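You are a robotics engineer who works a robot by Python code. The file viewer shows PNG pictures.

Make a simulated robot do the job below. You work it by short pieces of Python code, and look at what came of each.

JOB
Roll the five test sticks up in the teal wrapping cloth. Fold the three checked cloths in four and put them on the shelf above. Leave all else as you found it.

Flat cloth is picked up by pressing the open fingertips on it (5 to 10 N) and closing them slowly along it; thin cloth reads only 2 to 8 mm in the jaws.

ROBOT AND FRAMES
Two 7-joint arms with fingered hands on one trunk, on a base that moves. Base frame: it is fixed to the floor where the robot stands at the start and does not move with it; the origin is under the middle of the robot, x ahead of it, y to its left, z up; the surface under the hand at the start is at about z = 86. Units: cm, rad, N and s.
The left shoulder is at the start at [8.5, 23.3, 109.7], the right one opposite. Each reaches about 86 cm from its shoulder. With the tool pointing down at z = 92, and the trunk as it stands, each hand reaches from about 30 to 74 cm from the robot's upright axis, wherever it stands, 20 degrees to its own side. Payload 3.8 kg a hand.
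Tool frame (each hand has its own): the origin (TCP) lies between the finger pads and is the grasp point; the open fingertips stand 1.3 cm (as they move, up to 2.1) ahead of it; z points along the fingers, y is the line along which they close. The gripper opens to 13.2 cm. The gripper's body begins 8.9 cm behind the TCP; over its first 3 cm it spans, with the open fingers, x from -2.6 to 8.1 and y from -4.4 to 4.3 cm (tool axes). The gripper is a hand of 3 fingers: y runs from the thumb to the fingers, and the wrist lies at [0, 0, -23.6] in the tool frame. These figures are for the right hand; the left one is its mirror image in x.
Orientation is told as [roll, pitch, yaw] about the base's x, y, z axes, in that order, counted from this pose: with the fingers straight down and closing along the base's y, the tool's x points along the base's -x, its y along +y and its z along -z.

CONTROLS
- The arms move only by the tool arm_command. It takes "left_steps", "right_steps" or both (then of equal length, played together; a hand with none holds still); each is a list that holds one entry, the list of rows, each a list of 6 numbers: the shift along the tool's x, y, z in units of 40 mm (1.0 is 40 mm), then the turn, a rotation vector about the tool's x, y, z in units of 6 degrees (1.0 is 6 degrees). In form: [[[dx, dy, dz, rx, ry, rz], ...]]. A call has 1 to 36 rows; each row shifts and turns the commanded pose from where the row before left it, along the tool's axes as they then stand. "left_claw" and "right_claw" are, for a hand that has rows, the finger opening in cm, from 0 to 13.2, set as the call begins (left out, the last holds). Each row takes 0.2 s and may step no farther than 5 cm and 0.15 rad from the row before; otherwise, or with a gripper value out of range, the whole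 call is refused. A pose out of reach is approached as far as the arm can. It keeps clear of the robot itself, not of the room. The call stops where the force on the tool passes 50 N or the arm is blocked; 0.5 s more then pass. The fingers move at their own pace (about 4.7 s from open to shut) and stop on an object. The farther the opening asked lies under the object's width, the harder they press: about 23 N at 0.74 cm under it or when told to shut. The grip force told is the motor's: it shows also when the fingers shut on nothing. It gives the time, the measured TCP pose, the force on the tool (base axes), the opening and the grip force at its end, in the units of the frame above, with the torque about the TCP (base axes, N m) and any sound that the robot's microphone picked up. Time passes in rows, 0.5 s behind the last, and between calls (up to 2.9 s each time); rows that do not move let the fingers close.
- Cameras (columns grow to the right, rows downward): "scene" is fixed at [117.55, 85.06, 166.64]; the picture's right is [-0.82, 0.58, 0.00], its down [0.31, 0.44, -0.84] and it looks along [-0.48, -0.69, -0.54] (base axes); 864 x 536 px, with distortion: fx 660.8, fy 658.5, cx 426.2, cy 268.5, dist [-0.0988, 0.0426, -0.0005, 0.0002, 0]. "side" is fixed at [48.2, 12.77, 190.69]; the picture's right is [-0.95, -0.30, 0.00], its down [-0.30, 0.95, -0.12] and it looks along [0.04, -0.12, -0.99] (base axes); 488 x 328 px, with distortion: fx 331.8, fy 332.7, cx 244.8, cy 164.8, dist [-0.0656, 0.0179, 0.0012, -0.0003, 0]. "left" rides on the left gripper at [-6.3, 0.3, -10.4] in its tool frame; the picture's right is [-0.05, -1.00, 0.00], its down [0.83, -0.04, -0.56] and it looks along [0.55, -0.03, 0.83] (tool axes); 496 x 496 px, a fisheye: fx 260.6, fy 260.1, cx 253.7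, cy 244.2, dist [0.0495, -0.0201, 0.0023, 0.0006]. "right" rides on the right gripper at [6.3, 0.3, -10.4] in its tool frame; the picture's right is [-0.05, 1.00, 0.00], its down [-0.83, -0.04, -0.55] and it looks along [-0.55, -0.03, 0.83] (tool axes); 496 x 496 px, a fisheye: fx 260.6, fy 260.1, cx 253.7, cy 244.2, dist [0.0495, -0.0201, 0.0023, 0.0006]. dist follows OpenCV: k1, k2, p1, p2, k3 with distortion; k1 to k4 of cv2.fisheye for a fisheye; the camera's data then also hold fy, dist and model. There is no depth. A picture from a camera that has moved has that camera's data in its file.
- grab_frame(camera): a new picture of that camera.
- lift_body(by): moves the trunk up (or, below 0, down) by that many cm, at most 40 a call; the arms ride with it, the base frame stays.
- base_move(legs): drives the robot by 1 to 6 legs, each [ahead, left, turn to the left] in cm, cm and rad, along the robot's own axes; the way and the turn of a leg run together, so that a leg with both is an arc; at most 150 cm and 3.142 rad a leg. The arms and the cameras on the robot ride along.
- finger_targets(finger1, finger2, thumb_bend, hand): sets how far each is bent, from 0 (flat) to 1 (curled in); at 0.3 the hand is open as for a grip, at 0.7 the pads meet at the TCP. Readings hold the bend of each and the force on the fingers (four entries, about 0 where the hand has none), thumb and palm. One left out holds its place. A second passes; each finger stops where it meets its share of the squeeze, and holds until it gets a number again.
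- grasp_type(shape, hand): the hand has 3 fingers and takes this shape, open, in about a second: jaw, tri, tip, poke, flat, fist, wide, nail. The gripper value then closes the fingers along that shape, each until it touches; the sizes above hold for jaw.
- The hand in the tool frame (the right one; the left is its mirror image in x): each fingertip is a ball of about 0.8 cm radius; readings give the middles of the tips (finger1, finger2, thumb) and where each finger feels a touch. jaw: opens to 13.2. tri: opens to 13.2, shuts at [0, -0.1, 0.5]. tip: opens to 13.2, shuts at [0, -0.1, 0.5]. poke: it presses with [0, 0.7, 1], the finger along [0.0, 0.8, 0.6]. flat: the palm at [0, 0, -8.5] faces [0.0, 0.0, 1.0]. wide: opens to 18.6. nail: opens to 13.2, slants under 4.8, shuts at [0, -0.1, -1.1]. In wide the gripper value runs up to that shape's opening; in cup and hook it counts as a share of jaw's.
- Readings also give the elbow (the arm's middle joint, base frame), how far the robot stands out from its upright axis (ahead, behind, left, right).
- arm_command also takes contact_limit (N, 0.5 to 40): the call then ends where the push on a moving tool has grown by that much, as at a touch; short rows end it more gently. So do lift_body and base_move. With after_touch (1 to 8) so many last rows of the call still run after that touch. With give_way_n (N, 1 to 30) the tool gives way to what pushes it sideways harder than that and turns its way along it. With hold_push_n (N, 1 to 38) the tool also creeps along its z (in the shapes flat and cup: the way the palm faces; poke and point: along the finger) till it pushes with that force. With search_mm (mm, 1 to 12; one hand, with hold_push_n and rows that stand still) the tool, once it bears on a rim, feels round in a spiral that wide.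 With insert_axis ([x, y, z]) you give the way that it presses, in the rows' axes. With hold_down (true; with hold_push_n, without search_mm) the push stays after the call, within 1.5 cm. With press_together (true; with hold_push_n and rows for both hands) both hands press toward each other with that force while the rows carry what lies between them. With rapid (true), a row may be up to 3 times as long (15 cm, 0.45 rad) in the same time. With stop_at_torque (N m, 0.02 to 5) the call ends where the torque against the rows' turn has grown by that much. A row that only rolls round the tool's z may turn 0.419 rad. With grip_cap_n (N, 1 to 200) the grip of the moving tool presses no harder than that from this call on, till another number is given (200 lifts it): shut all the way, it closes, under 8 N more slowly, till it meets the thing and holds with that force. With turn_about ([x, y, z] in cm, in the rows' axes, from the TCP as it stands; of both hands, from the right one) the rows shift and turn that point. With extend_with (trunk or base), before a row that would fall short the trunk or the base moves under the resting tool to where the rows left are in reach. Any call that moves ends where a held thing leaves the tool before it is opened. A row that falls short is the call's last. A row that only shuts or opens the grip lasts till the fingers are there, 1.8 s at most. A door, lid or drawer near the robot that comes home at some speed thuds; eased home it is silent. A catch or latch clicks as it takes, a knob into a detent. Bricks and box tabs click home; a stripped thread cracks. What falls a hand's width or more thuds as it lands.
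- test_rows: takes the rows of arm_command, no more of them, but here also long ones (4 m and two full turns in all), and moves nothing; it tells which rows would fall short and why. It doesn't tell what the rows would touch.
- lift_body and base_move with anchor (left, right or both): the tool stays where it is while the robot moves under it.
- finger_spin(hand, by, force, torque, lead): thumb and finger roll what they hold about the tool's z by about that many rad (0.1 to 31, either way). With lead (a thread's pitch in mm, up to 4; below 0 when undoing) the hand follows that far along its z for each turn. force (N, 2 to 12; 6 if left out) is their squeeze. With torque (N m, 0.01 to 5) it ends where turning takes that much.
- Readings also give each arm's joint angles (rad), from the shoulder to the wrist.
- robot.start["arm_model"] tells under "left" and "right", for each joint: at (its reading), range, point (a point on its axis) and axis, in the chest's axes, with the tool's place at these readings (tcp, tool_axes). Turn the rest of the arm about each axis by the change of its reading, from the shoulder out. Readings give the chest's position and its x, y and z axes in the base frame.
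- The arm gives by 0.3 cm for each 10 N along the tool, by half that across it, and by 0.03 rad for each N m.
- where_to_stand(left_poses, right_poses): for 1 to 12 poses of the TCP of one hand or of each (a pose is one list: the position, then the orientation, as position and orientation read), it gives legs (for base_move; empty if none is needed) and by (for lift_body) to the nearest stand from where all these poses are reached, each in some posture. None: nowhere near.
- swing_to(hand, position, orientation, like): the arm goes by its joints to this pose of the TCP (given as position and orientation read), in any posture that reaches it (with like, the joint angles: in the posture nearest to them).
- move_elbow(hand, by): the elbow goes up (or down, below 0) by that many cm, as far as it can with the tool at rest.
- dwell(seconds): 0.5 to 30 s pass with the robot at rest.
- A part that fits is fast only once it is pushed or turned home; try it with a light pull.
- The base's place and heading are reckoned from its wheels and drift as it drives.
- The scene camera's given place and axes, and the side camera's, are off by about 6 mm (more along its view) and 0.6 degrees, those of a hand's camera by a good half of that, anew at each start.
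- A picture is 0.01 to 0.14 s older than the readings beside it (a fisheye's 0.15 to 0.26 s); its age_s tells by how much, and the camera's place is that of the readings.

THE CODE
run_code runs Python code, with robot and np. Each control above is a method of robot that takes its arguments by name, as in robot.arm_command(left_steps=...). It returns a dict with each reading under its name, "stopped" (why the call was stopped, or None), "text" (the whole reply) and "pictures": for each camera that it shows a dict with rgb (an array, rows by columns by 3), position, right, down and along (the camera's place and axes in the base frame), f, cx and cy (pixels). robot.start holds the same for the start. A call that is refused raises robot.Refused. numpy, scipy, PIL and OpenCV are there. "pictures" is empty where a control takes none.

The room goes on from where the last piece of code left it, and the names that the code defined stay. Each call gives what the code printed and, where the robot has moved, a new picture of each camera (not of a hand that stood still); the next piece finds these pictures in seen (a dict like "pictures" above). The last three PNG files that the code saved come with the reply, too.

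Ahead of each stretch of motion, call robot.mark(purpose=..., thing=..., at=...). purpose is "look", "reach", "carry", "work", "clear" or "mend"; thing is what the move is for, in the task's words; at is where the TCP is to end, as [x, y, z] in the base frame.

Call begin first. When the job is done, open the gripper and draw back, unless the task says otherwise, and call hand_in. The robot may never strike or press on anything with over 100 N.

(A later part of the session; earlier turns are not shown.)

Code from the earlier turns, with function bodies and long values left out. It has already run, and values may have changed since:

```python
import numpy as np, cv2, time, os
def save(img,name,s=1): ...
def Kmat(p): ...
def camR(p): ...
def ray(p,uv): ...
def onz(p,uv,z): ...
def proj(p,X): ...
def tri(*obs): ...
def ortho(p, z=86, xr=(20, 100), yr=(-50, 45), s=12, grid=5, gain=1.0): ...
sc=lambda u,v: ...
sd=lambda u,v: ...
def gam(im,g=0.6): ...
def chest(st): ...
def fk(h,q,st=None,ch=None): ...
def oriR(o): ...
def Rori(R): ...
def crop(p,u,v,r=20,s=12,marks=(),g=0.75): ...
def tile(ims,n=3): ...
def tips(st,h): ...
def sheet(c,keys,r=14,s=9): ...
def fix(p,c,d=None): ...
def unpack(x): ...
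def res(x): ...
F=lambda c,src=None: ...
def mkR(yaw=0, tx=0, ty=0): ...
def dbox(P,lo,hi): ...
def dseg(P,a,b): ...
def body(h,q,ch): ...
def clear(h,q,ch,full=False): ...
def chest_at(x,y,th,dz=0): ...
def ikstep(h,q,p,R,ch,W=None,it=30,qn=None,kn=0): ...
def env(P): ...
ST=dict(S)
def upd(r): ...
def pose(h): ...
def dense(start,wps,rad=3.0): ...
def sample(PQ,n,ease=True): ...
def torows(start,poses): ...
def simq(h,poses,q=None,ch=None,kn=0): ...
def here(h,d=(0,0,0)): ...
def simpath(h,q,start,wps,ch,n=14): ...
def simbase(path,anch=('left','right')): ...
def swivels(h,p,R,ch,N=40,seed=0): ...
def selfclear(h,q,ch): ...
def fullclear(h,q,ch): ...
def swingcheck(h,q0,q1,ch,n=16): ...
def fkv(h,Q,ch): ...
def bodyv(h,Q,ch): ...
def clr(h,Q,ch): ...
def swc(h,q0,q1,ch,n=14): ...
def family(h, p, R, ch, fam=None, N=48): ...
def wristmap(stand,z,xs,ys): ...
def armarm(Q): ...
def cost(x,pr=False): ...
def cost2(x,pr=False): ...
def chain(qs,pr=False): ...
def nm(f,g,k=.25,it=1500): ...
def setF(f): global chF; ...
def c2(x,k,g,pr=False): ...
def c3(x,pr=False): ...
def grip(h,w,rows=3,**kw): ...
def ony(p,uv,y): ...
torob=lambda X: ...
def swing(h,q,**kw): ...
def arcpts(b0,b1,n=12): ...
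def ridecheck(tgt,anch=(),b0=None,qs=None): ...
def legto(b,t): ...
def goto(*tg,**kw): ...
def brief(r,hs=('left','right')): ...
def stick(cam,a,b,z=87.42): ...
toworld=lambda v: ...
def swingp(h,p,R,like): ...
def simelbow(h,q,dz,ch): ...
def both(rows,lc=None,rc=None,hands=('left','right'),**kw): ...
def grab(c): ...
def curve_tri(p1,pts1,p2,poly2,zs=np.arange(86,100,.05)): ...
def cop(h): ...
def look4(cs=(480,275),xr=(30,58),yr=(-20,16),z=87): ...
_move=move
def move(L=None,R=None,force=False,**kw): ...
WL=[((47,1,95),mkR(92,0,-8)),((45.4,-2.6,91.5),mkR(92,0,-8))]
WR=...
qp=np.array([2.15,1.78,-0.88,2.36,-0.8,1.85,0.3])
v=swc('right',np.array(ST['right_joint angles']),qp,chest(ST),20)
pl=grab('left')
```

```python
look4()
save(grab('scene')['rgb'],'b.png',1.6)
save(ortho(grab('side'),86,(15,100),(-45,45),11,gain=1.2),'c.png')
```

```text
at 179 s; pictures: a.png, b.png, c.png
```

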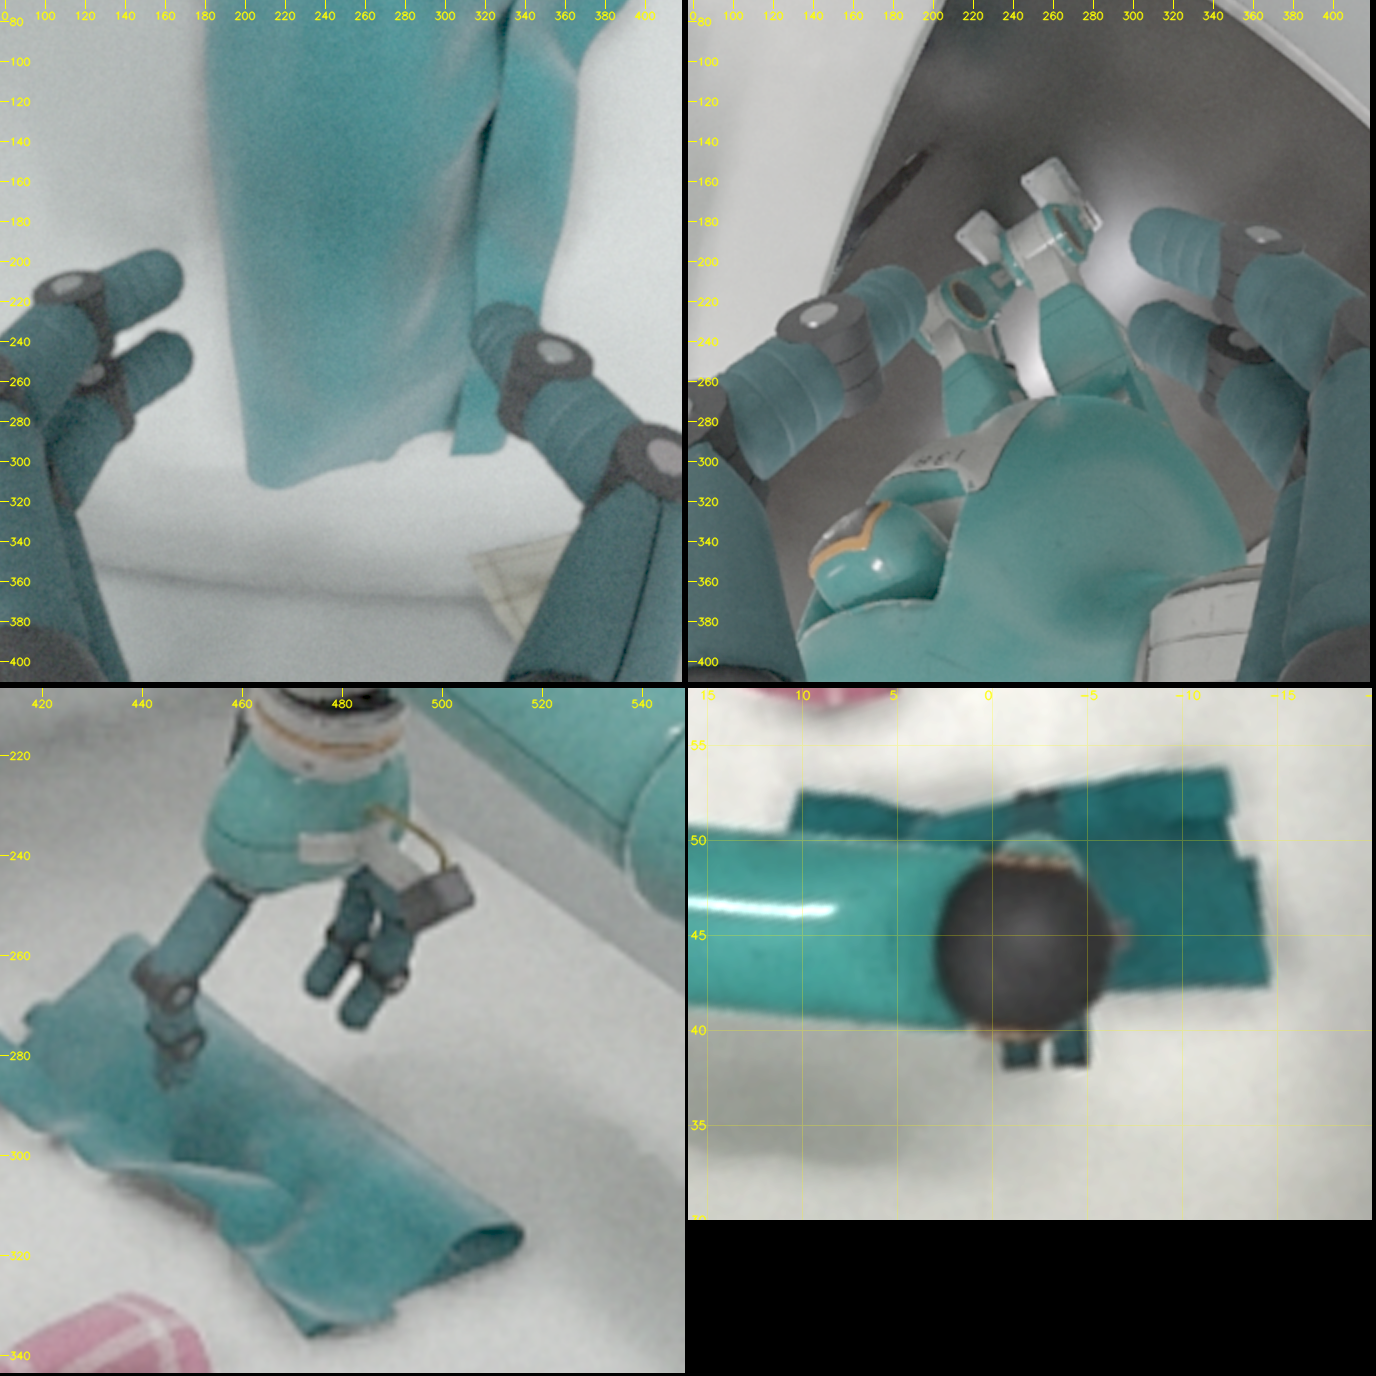

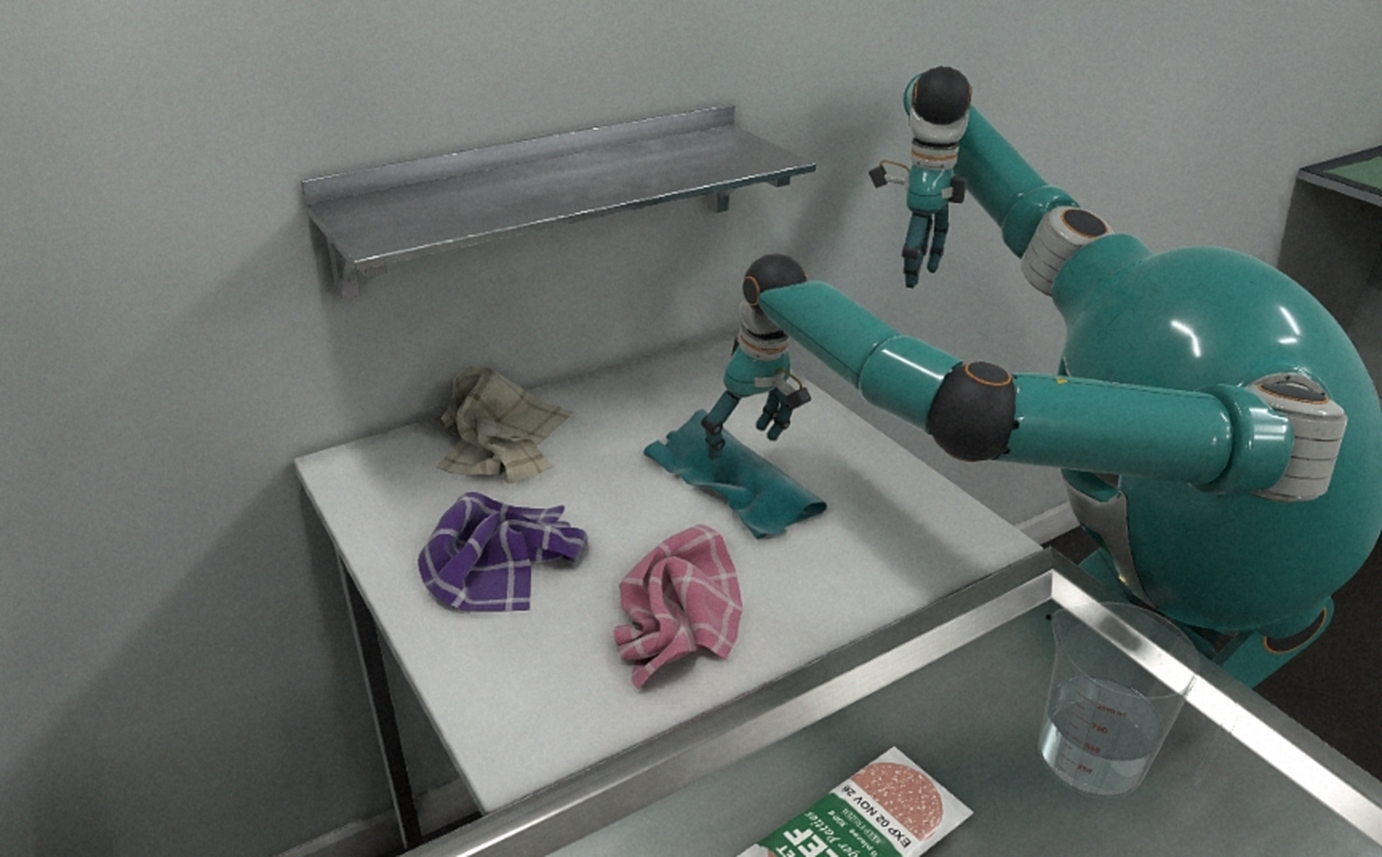

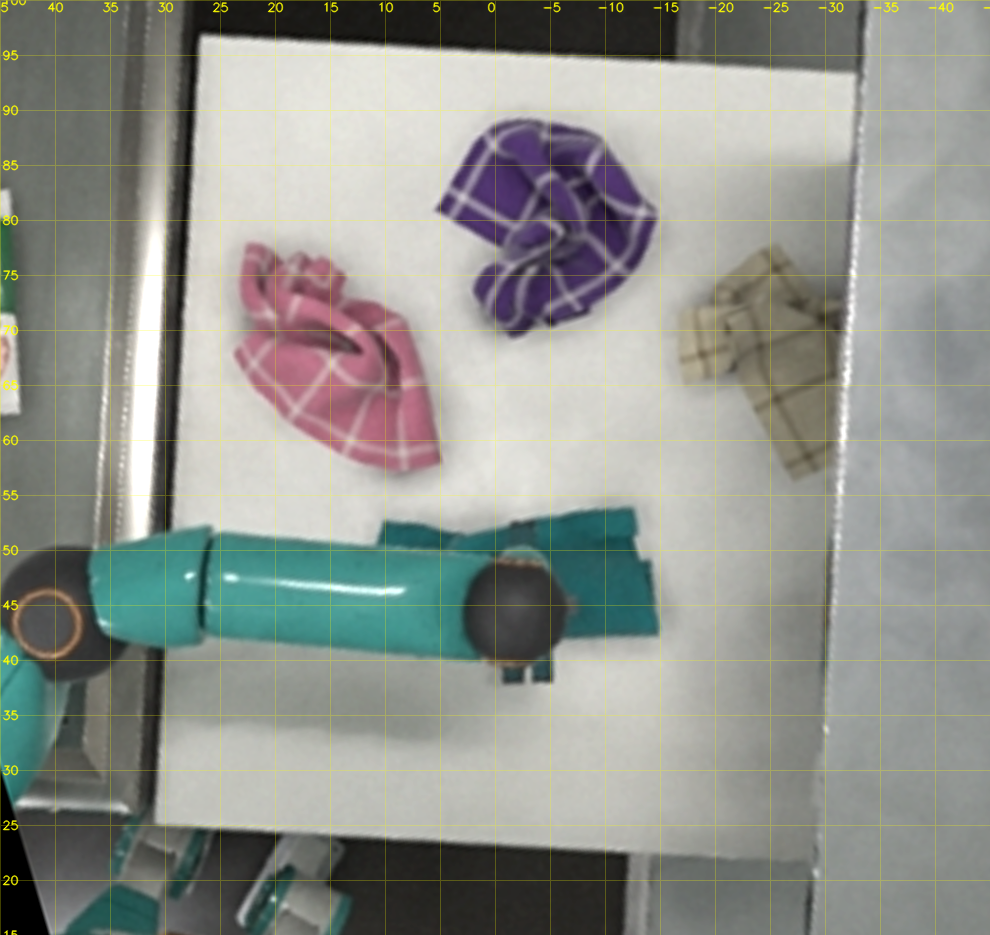

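```python
robot.mark(purpose='reach',thing='teal wrapping cloth roll',at=[45.4,-2.8,87.7])
Rg=mkR(92,0,-11)
r=move(L=[((45.4,-2.8,87.7),Rg)],n=4,contact_limit=4)
print(tips(ST,'left').round(2))
r=grip('left',2.0,rows=10,grip_cap_n=12)
print(ST['left_fingertips'],{k:v for k,v in ST.items() if 'left' in k and ('touch' in k or 'finger' in k)})
look4()
```

```text
t 181.1 stopped: None
  left [45.38 -2.8  87.76] [ 0.2 11.2 92.1] F [-0.2, 0.0, 0.4] w 6.97 gf 0.0 elb [ 45.  32. 111.] q [ 2.09  0.41 -1.35  1.17 -1.52  1.36  1.7 ] (9.1, 'table', 'hand')
[[41.1  -1.94 87.01]
 [41.24 -4.26 87.5 ]
 [49.71 -2.75 87.34]]
t 183.9 stopped: None
  left [45.38 -2.81 87.81] [ 0.1 11.2 92. ] F [-0.4, -0.2, 1.4] w 5.37 gf 12.0 elb [ 45.  32. 111.] q [ 2.09  0.41 -1.35  1.17 -1.52  1.36  1.7 ] (9.1, 'table', 'hand')
[[-1.18, 3.43, 0.54], [1.22, 3.5, 0.57], [-0.03, -3.78, 0.31]] {'left_finger forces': [0.2, 0.9, 0.0, 0.0, 0.5, 0.0], 'left_fingertips': [[-1.18, 3.43, 0.54], [1.22, 3.5, 0.57], [-0.03, -3.78, 0.31]], 'left_touch': [None, [1.1, 2.72, 0.65], [0.0, -2.9, 0.51]]}
at 184 s; pictures: scene, left, side, a.png
```

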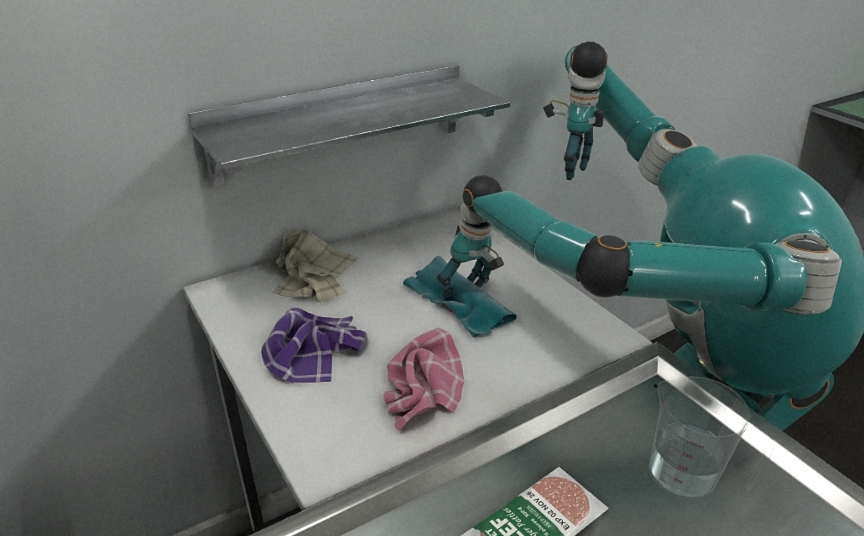

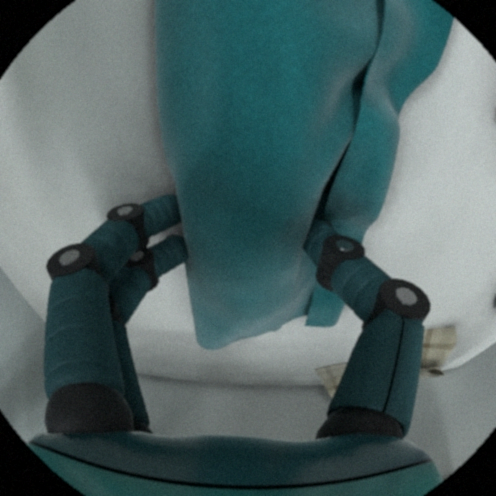

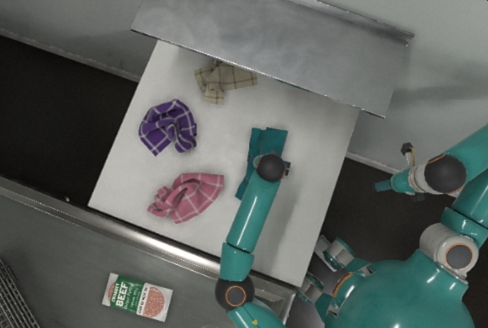

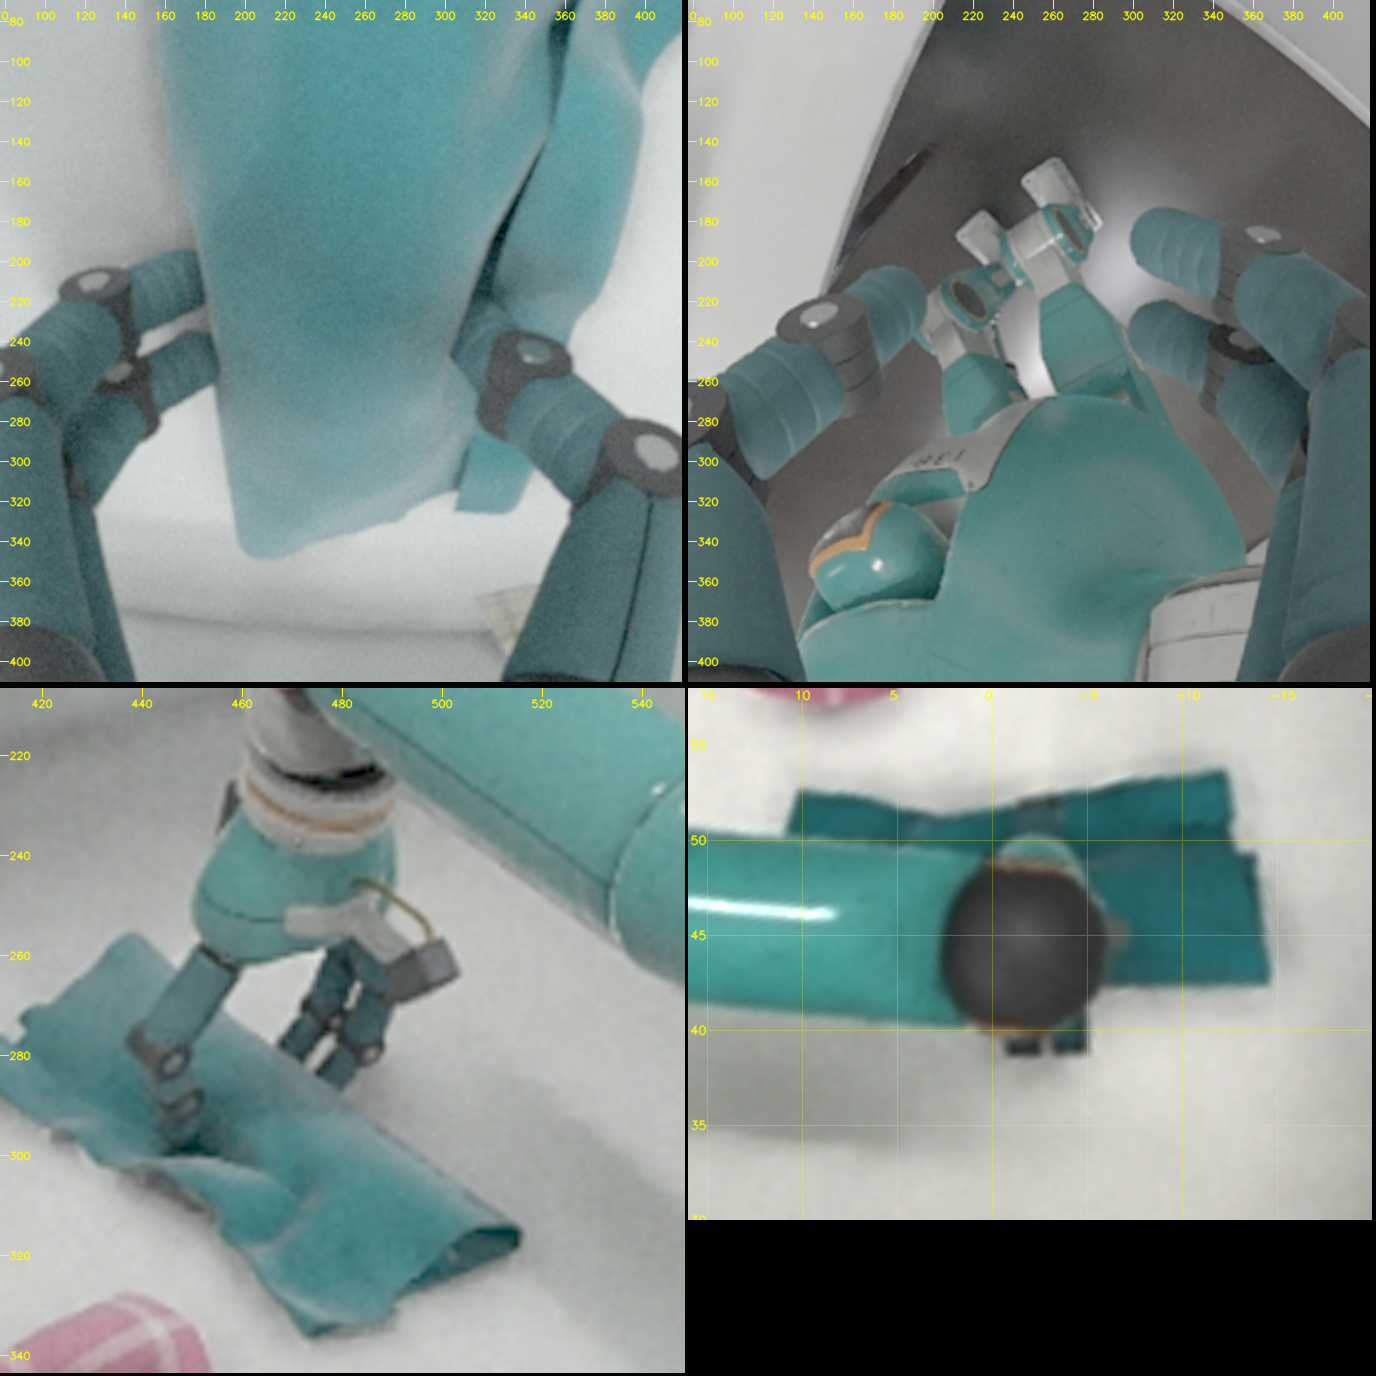

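```python
r=robot.grab_frame(camera='left'); print([k for k in r]); print(r['text'][:1500])
t=robot.test_rows(left_steps=[[[0,0,0,0,0,0]]]); print(t['text'][:1200])
```

```text
['stopped', 'text', 'taken', 'pictures']
taken
every row is in reach
left fingertips at the last pose, as now bent (base frame): [[41.9, -1.8, 87.0], [42.0, -4.2, 87.4], [49.1, -2.8, 87.3]]
at 184 s; pictures: scene, side
```

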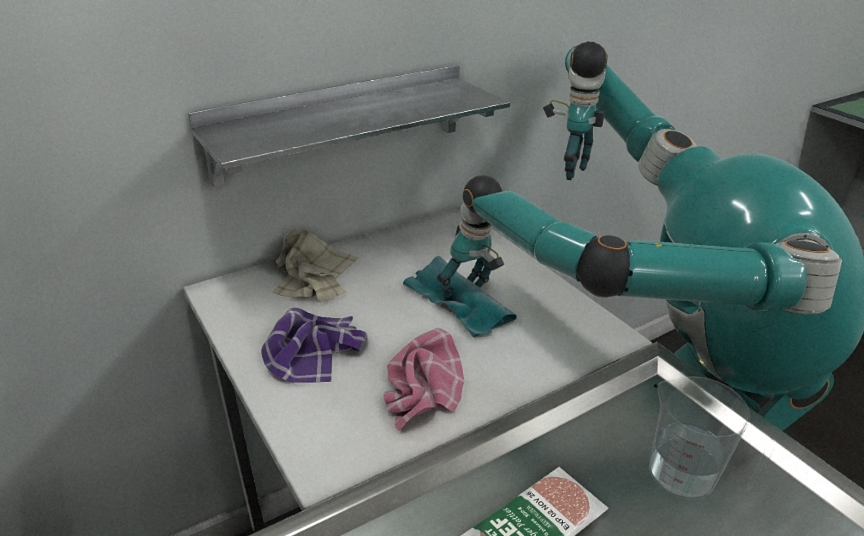

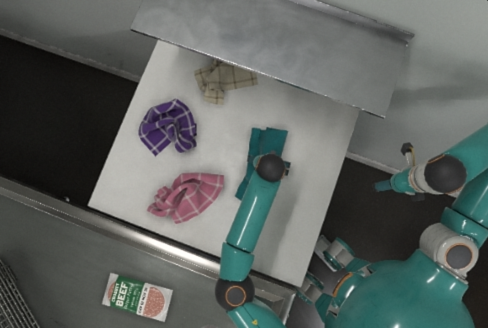

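```python
robot.mark(purpose='carry',thing='teal wrapping cloth roll',at=[28.6,-13,88])
r=move(L=[((45.0,-2.9,90.3),Rg)],n=4,hold=2)
print(ST['left_fingertips'],ST['left_finger forces'],ST['left_touch'])
look4()
```

```text
t 185.2 stopped: None
  left [45.  -2.9 90.2] [ 0.6 10.9 92.1] F [-0.4, -0.4, -1.0] w 5.37 gf 12.0 elb [ 45.  32. 112.] q [ 2.12  0.41 -1.33  1.16 -1.48  1.41  1.7 ] (11.3, 'beak', 'upper')
[[-1.18, 3.43, 0.54], [1.22, 3.5, 0.57], [-0.03, -3.78, 0.31]] [0.2, 0.9, 0.0, 0.0, 0.5, 0.0] [None, [1.07, 2.71, 0.57], [0.04, -2.95, 0.48]]
at 185 s; pictures: scene, left, side, a.png
```

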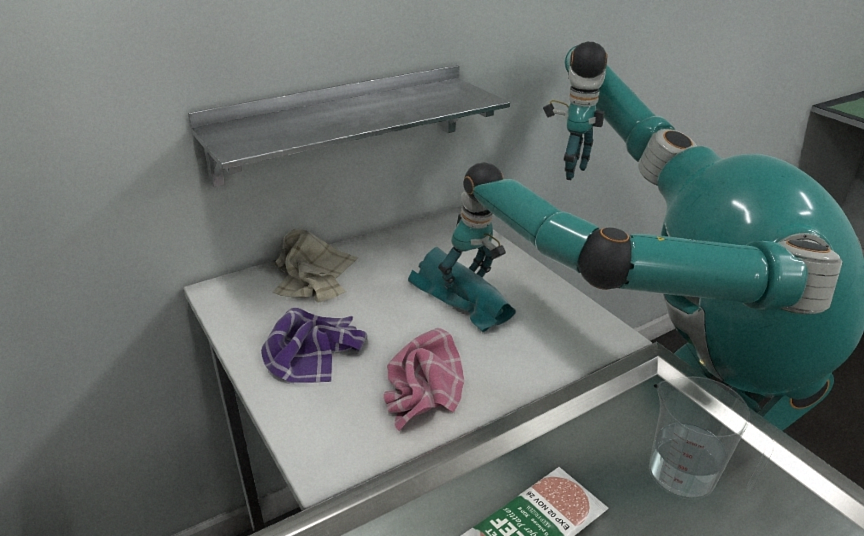

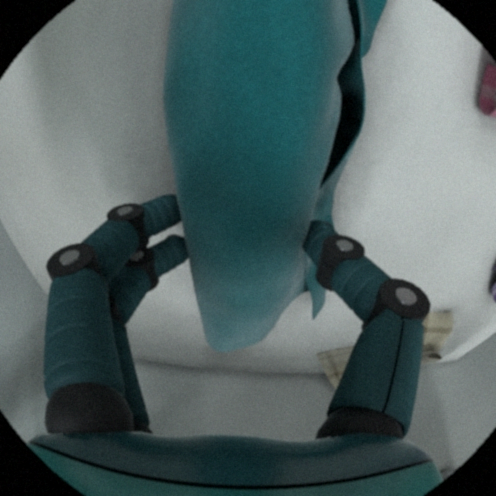

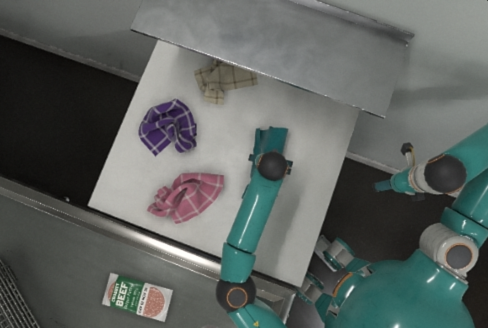

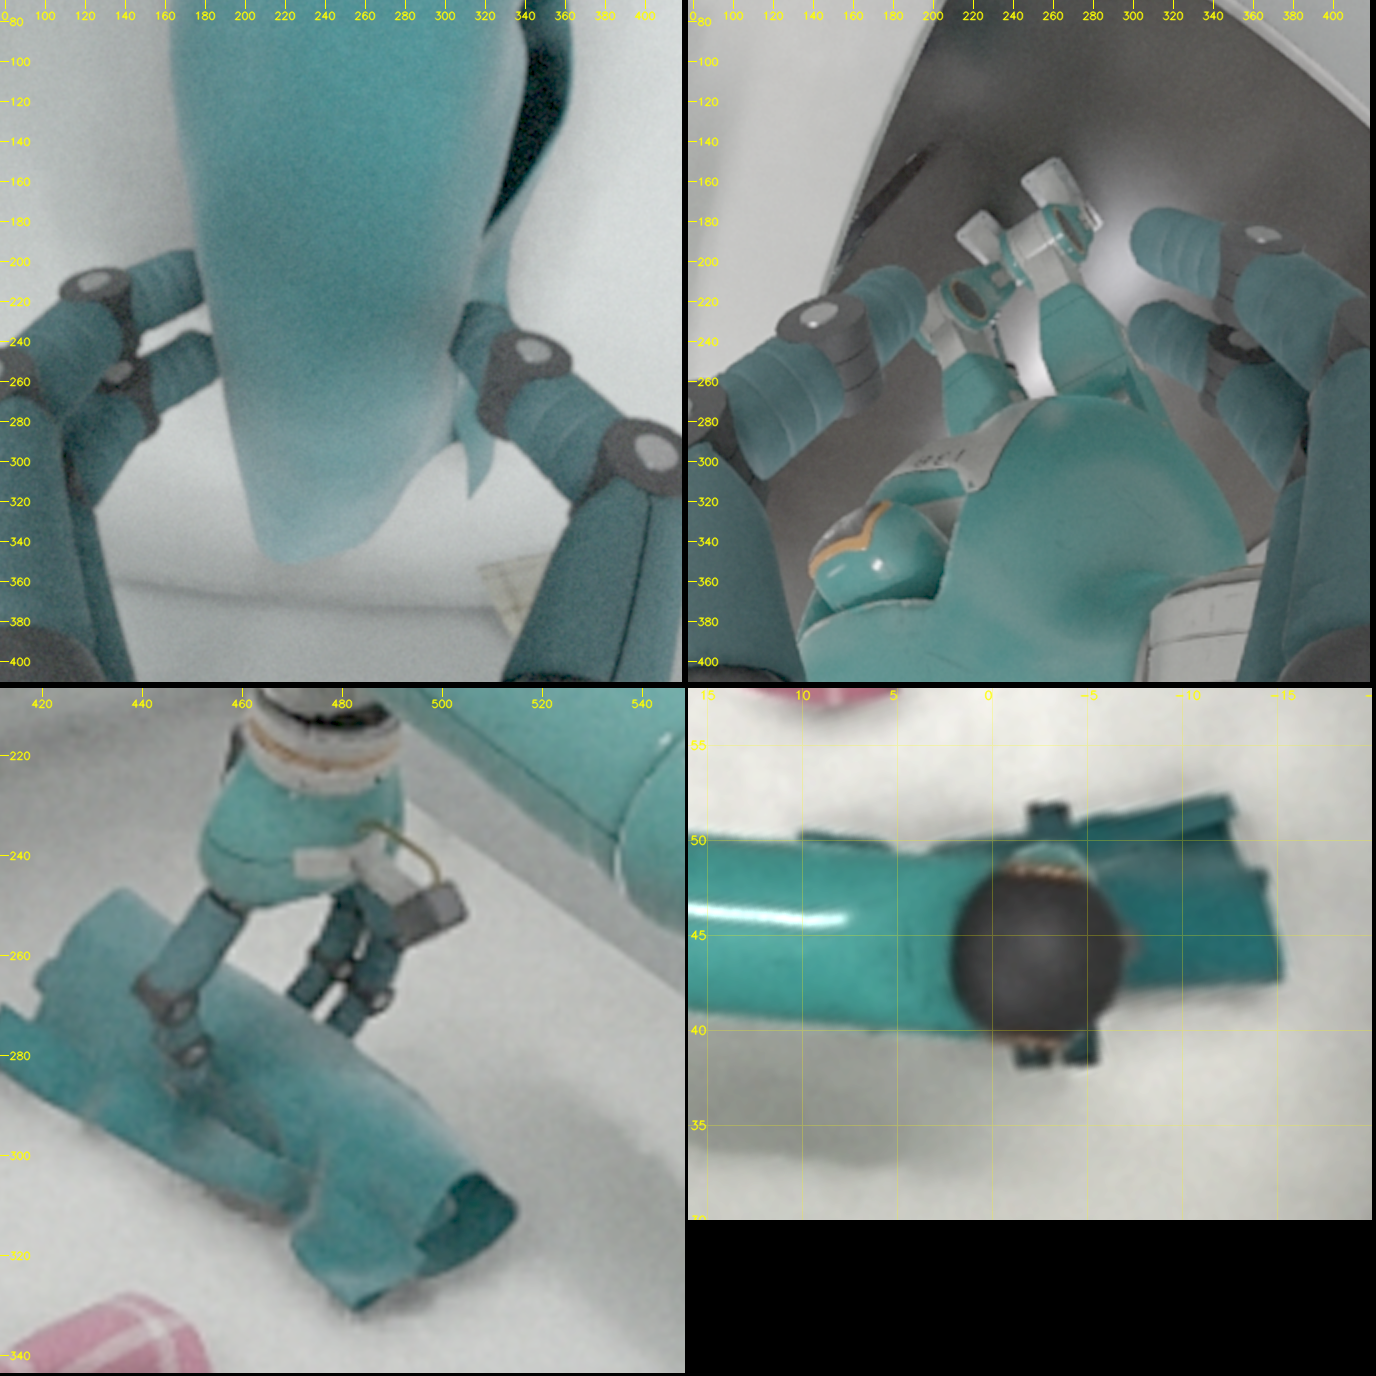

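```python
def armpts(h,q,ch,w=None):
    P,r,n=body(h,q,ch); t,R,_,_=fk(h,q,ch=ch); w=ST[h+'_grip_width'] if w is None else w
    ex=[];er=[]
    for sg in(1,-1):
        for z,y in((0.5,w/2+.8),(-2,w/2+2.3),(-5,max(w/2+1.8,3.5)),(-8,3.5)):
            for x in((-1.2,1.2) if sg>0 else (0,)): ex.append(t+R@[x,sg*y,z]); er.append(1.1)
    return np.vstack([P,ex]),np.r_[r,er],n+['fing']*len(ex)
def armgap(ql,qr,ch,wl=None,wr=None):
    A,ra,na=armpts('left',ql,ch,wl); B,rb,nb=armpts('right',qr,ch,wr)
    D=np.linalg.norm(A[:,None]-B[None],axis=2)-ra[:,None]-rb[None]; i,j=np.unravel_index(D.argmin(),D.shape); return round(float(D[i,j]),1),na[i],nb[j]
Rp=mkR(88,0,-12)
wp=[((43,-3.5,95),Rg),((27,-12,95),Rp),((24.5,-13,92.5),Rp),((28.6,-13,88.2),Rp)]
ps=sample(dense(pose('left'),wp),16); sm=simq('left',ps)
for (p,R),s in zip(ps,sm): print(p.round(1),s[0].round(2),round(s[1],2),s[2],armgap(s[0],ST['right_joint angles'],chest(ST)))
print(np.degrees(ST['right_orientation']))
```

```text
[44.5 -3.  91.3] [ 2.14  0.41 -1.32  1.16 -1.47  1.42  1.71] 0.0 (11.6, 'beak', 'upper') (21.4, 'hand', 'fing')
[43.6 -3.3 93.3] [ 2.17  0.4  -1.3   1.16 -1.46  1.45  1.72] 0.0 (12.3, 'beak', 'upper') (20.1, 'hand', 'fing')
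[42.4 -3.9 94.5] [ 2.2   0.38 -1.3   1.15 -1.45  1.46  1.74] 0.0 (12.9, 'beak', 'upper') (18.7, 'hand', 'fing')
[40.6 -4.8 95. ] [ 2.22  0.35 -1.29  1.15 -1.45  1.47  1.77] 0.0 (12.3, 'shelf', 'hand') (16.9, 'hand', 'fing')
[38.7 -5.8 95. ] [ 2.23  0.31 -1.29  1.14 -1.45  1.46  1.79] 0.0 (11.2, 'shelf', 'hand') (15.0, 'hand', 'fing')
[36.7 -6.9 95. ] [ 2.25  0.26 -1.29  1.12 -1.45  1.46  1.82] 0.0 (10.2, 'shelf', 'hand') (13.1, 'hand', 'fing')
[34.7 -7.9 95. ] [ 2.27  0.22 -1.29  1.1  -1.45  1.45  1.84] 0.0 (9.1, 'shelf', 'hand') (11.4, 'hand', 'fing')
[32.7 -9.  95. ] [ 2.28  0.17 -1.29  1.07 -1.45  1.45  1.85] 0.0 (8.1, 'shelf', 'hand') (9.7, 'hand', 'fing')
[ 30.8 -10.   95. ] [ 2.3   0.11 -1.29  1.04 -1.45  1.45  1.86] 0.0 (7.0, 'shelf', 'fore') (8.3, 'hand', 'fing')
[ 28.8 -11.   94.9] [ 2.32  0.06 -1.28  0.99 -1.45  1.44  1.87] 0.0 (5.9, 'shelf', 'fore') (6.5, 'fore', 'hand')
[ 27.  -11.9  94.4] [ 2.33  0.01 -1.29  0.96 -1.45  1.43  1.88] 0.0 (5.0, 'shelf', 'fore') (4.6, 'fore', 'cam')
[ 25.7 -12.6  93.3] [ 2.33 -0.03 -1.29  0.93 -1.46  1.42  1.89] 0.0 (4.5, 'shelf', 'fore') (3.3, 'fore', 'cam')
[ 25.7 -12.9  91.8] [ 2.31 -0.05 -1.31  0.92 -1.48  1.39  1.88] 0.0 (4.7, 'shelf', 'fore') (3.5, 'fore', 'cam')
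[ 26.8 -13.   90.1] [ 2.27 -0.05 -1.33  0.91 -1.49  1.37  1.86] 0.0 (5.5, 'shelf', 'fore') (5.1, 'fore', 'cam')
[ 28.  -13.   88.8] [ 2.25 -0.04 -1.34  0.89 -1.5   1.35  1.83] 0.0 (6.3, 'shelf', 'fore') (6.3, 'fore', 'fing')
[ 28.6 -13.   88.2] [ 2.23 -0.04 -1.35  0.89 -1.5   1.35  1.82] 0.0 (6.7, 'brk', 'fore') (6.8, 'fore', 'fing')
[ -0.115  -0.401 118.316]
at 185 s; pictures: none, as the robot has not moved
```

```python
r=move(L=[((43,-3.5,95),Rg),((25.2,-13.5,94.6),Rp)],n=11)
print(ST['left_fingertips'],ST['left_finger forces'],ST['left_touch'])
pS=grab('scene'); c=proj(pS,np.array([[25.2,-13.5,92]]))[0]
look4(cs=tuple(c),xr=(12,40),yr=(-32,4),z=93)
```

```text
t 187.8 stopped: None
  left [ 25.15 -13.48  94.61] [-0.4 12.3 87.9] F [0.2, -0.5, -1.3] w 5.37 gf 12.0 elb [ 32.  21. 115.] q [ 2.36 -0.07 -1.28  0.85 -1.45  1.43  1.86] (3.5, 'shelf', 'fore')
[[-1.18, 3.43, 0.54], [1.22, 3.5, 0.57], [-0.03, -3.78, 0.31]] [0.2, 0.9, 0.0, 0.0, 0.5, 0.0] [None, [1.13, 2.7, 0.64], [0.11, -2.93, 0.5]]
at 188 s; pictures: scene, left, side, a.png
```

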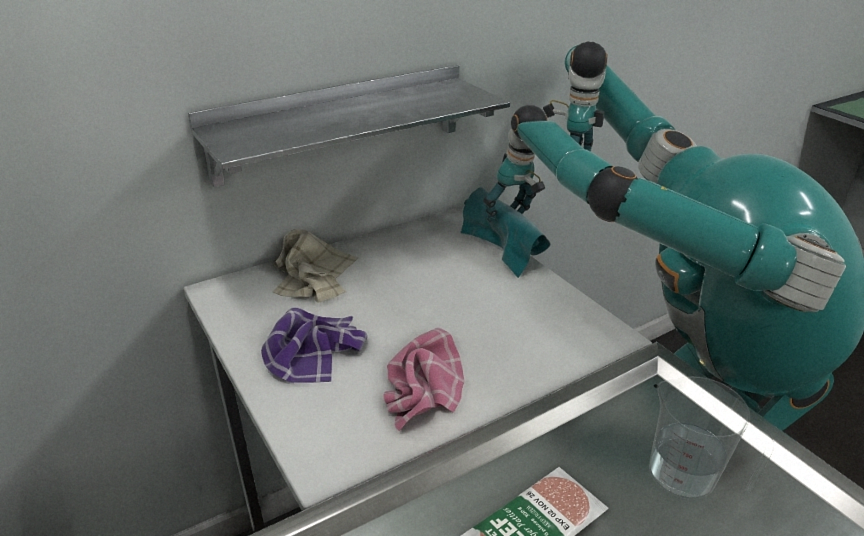

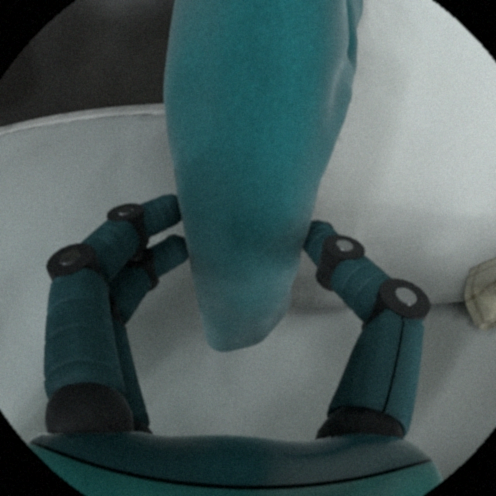

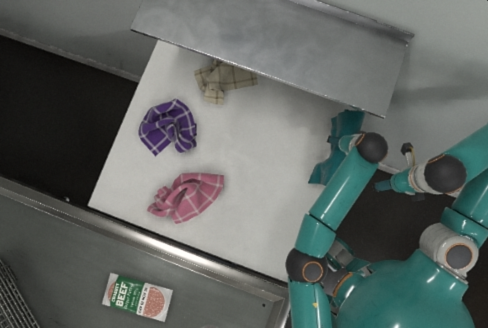

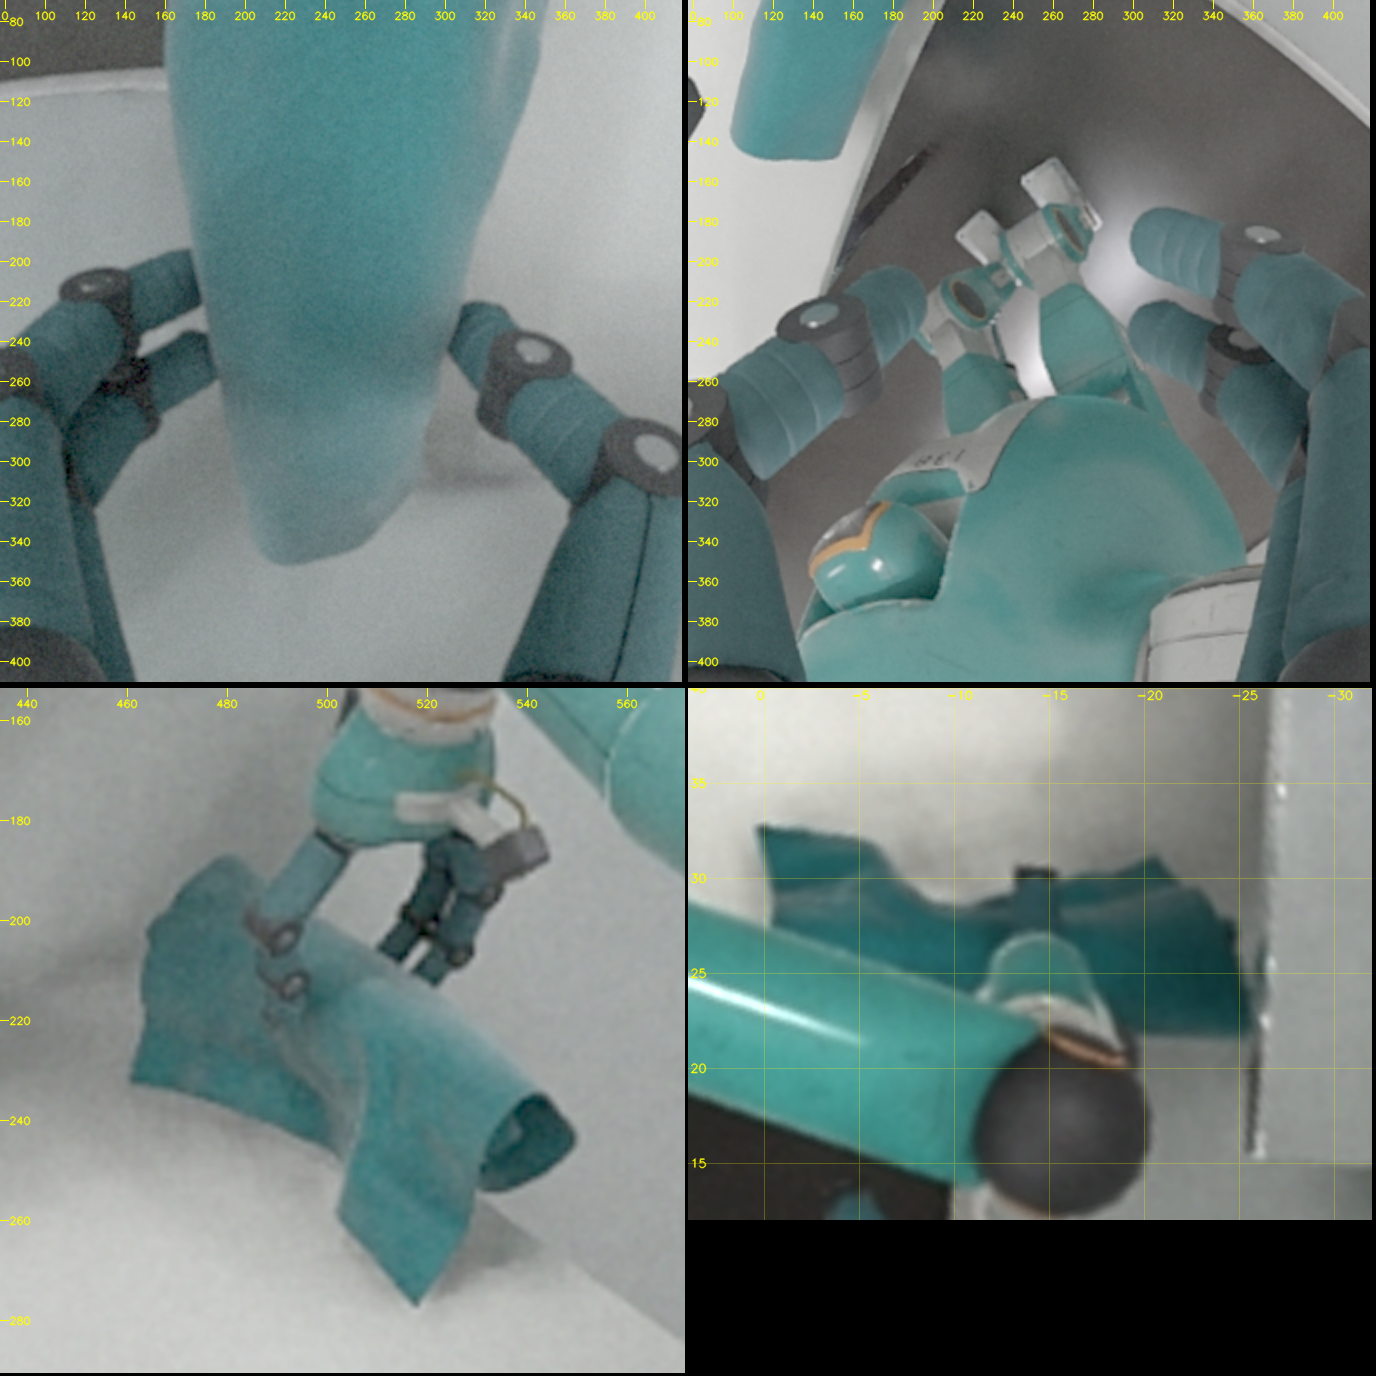

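```python
robot.mark(purpose='carry',thing='teal wrapping cloth roll',at=[31,-13.5,88])
r=move(L=[((24.9,-13.3,96.8),Rp)],n=3,hold=1)
pS=grab('scene'); i1=crop(pS,495,225,r=68,s=5,g=.55)
r=move(L=[((25.8,-13.5,94.6),Rp),((28.6,-13.5,91.8),Rp),((30.8,-13.5,89.2),Rp)],n=9,rad=1.5)
pS=grab('scene'); c=proj(pS,np.array([[30,-13.5,89]]))[0]
look4(cs=tuple(c),xr=(17,45),yr=(-32,4),z=88)
save(i1,'b.png')
```

```text
t 189.0 stopped: None
  left [ 24.92 -13.23  96.78] [-0.6 11.9 87.9] F [-0.1, -0.2, -1.5] w 5.37 gf 12.3 elb [ 31.  21. 116.] q [ 2.4  -0.07 -1.25  0.83 -1.43  1.47  1.85] (3.2, 'shelf', 'hand')
t 191.3 stopped: None
  left [ 30.79 -13.48  89.2 ] [-0.6 11.9 87.9] F [-0.4, 0.0, -1.7] w 5.37 gf 12.0 elb [ 33.  21. 112.] q [ 2.25 -0.05 -1.34  0.79 -1.49  1.37  1.73] (5.8, 'brk', 'fore')
at 191 s; pictures: scene, left, side, a.png, b.png
```

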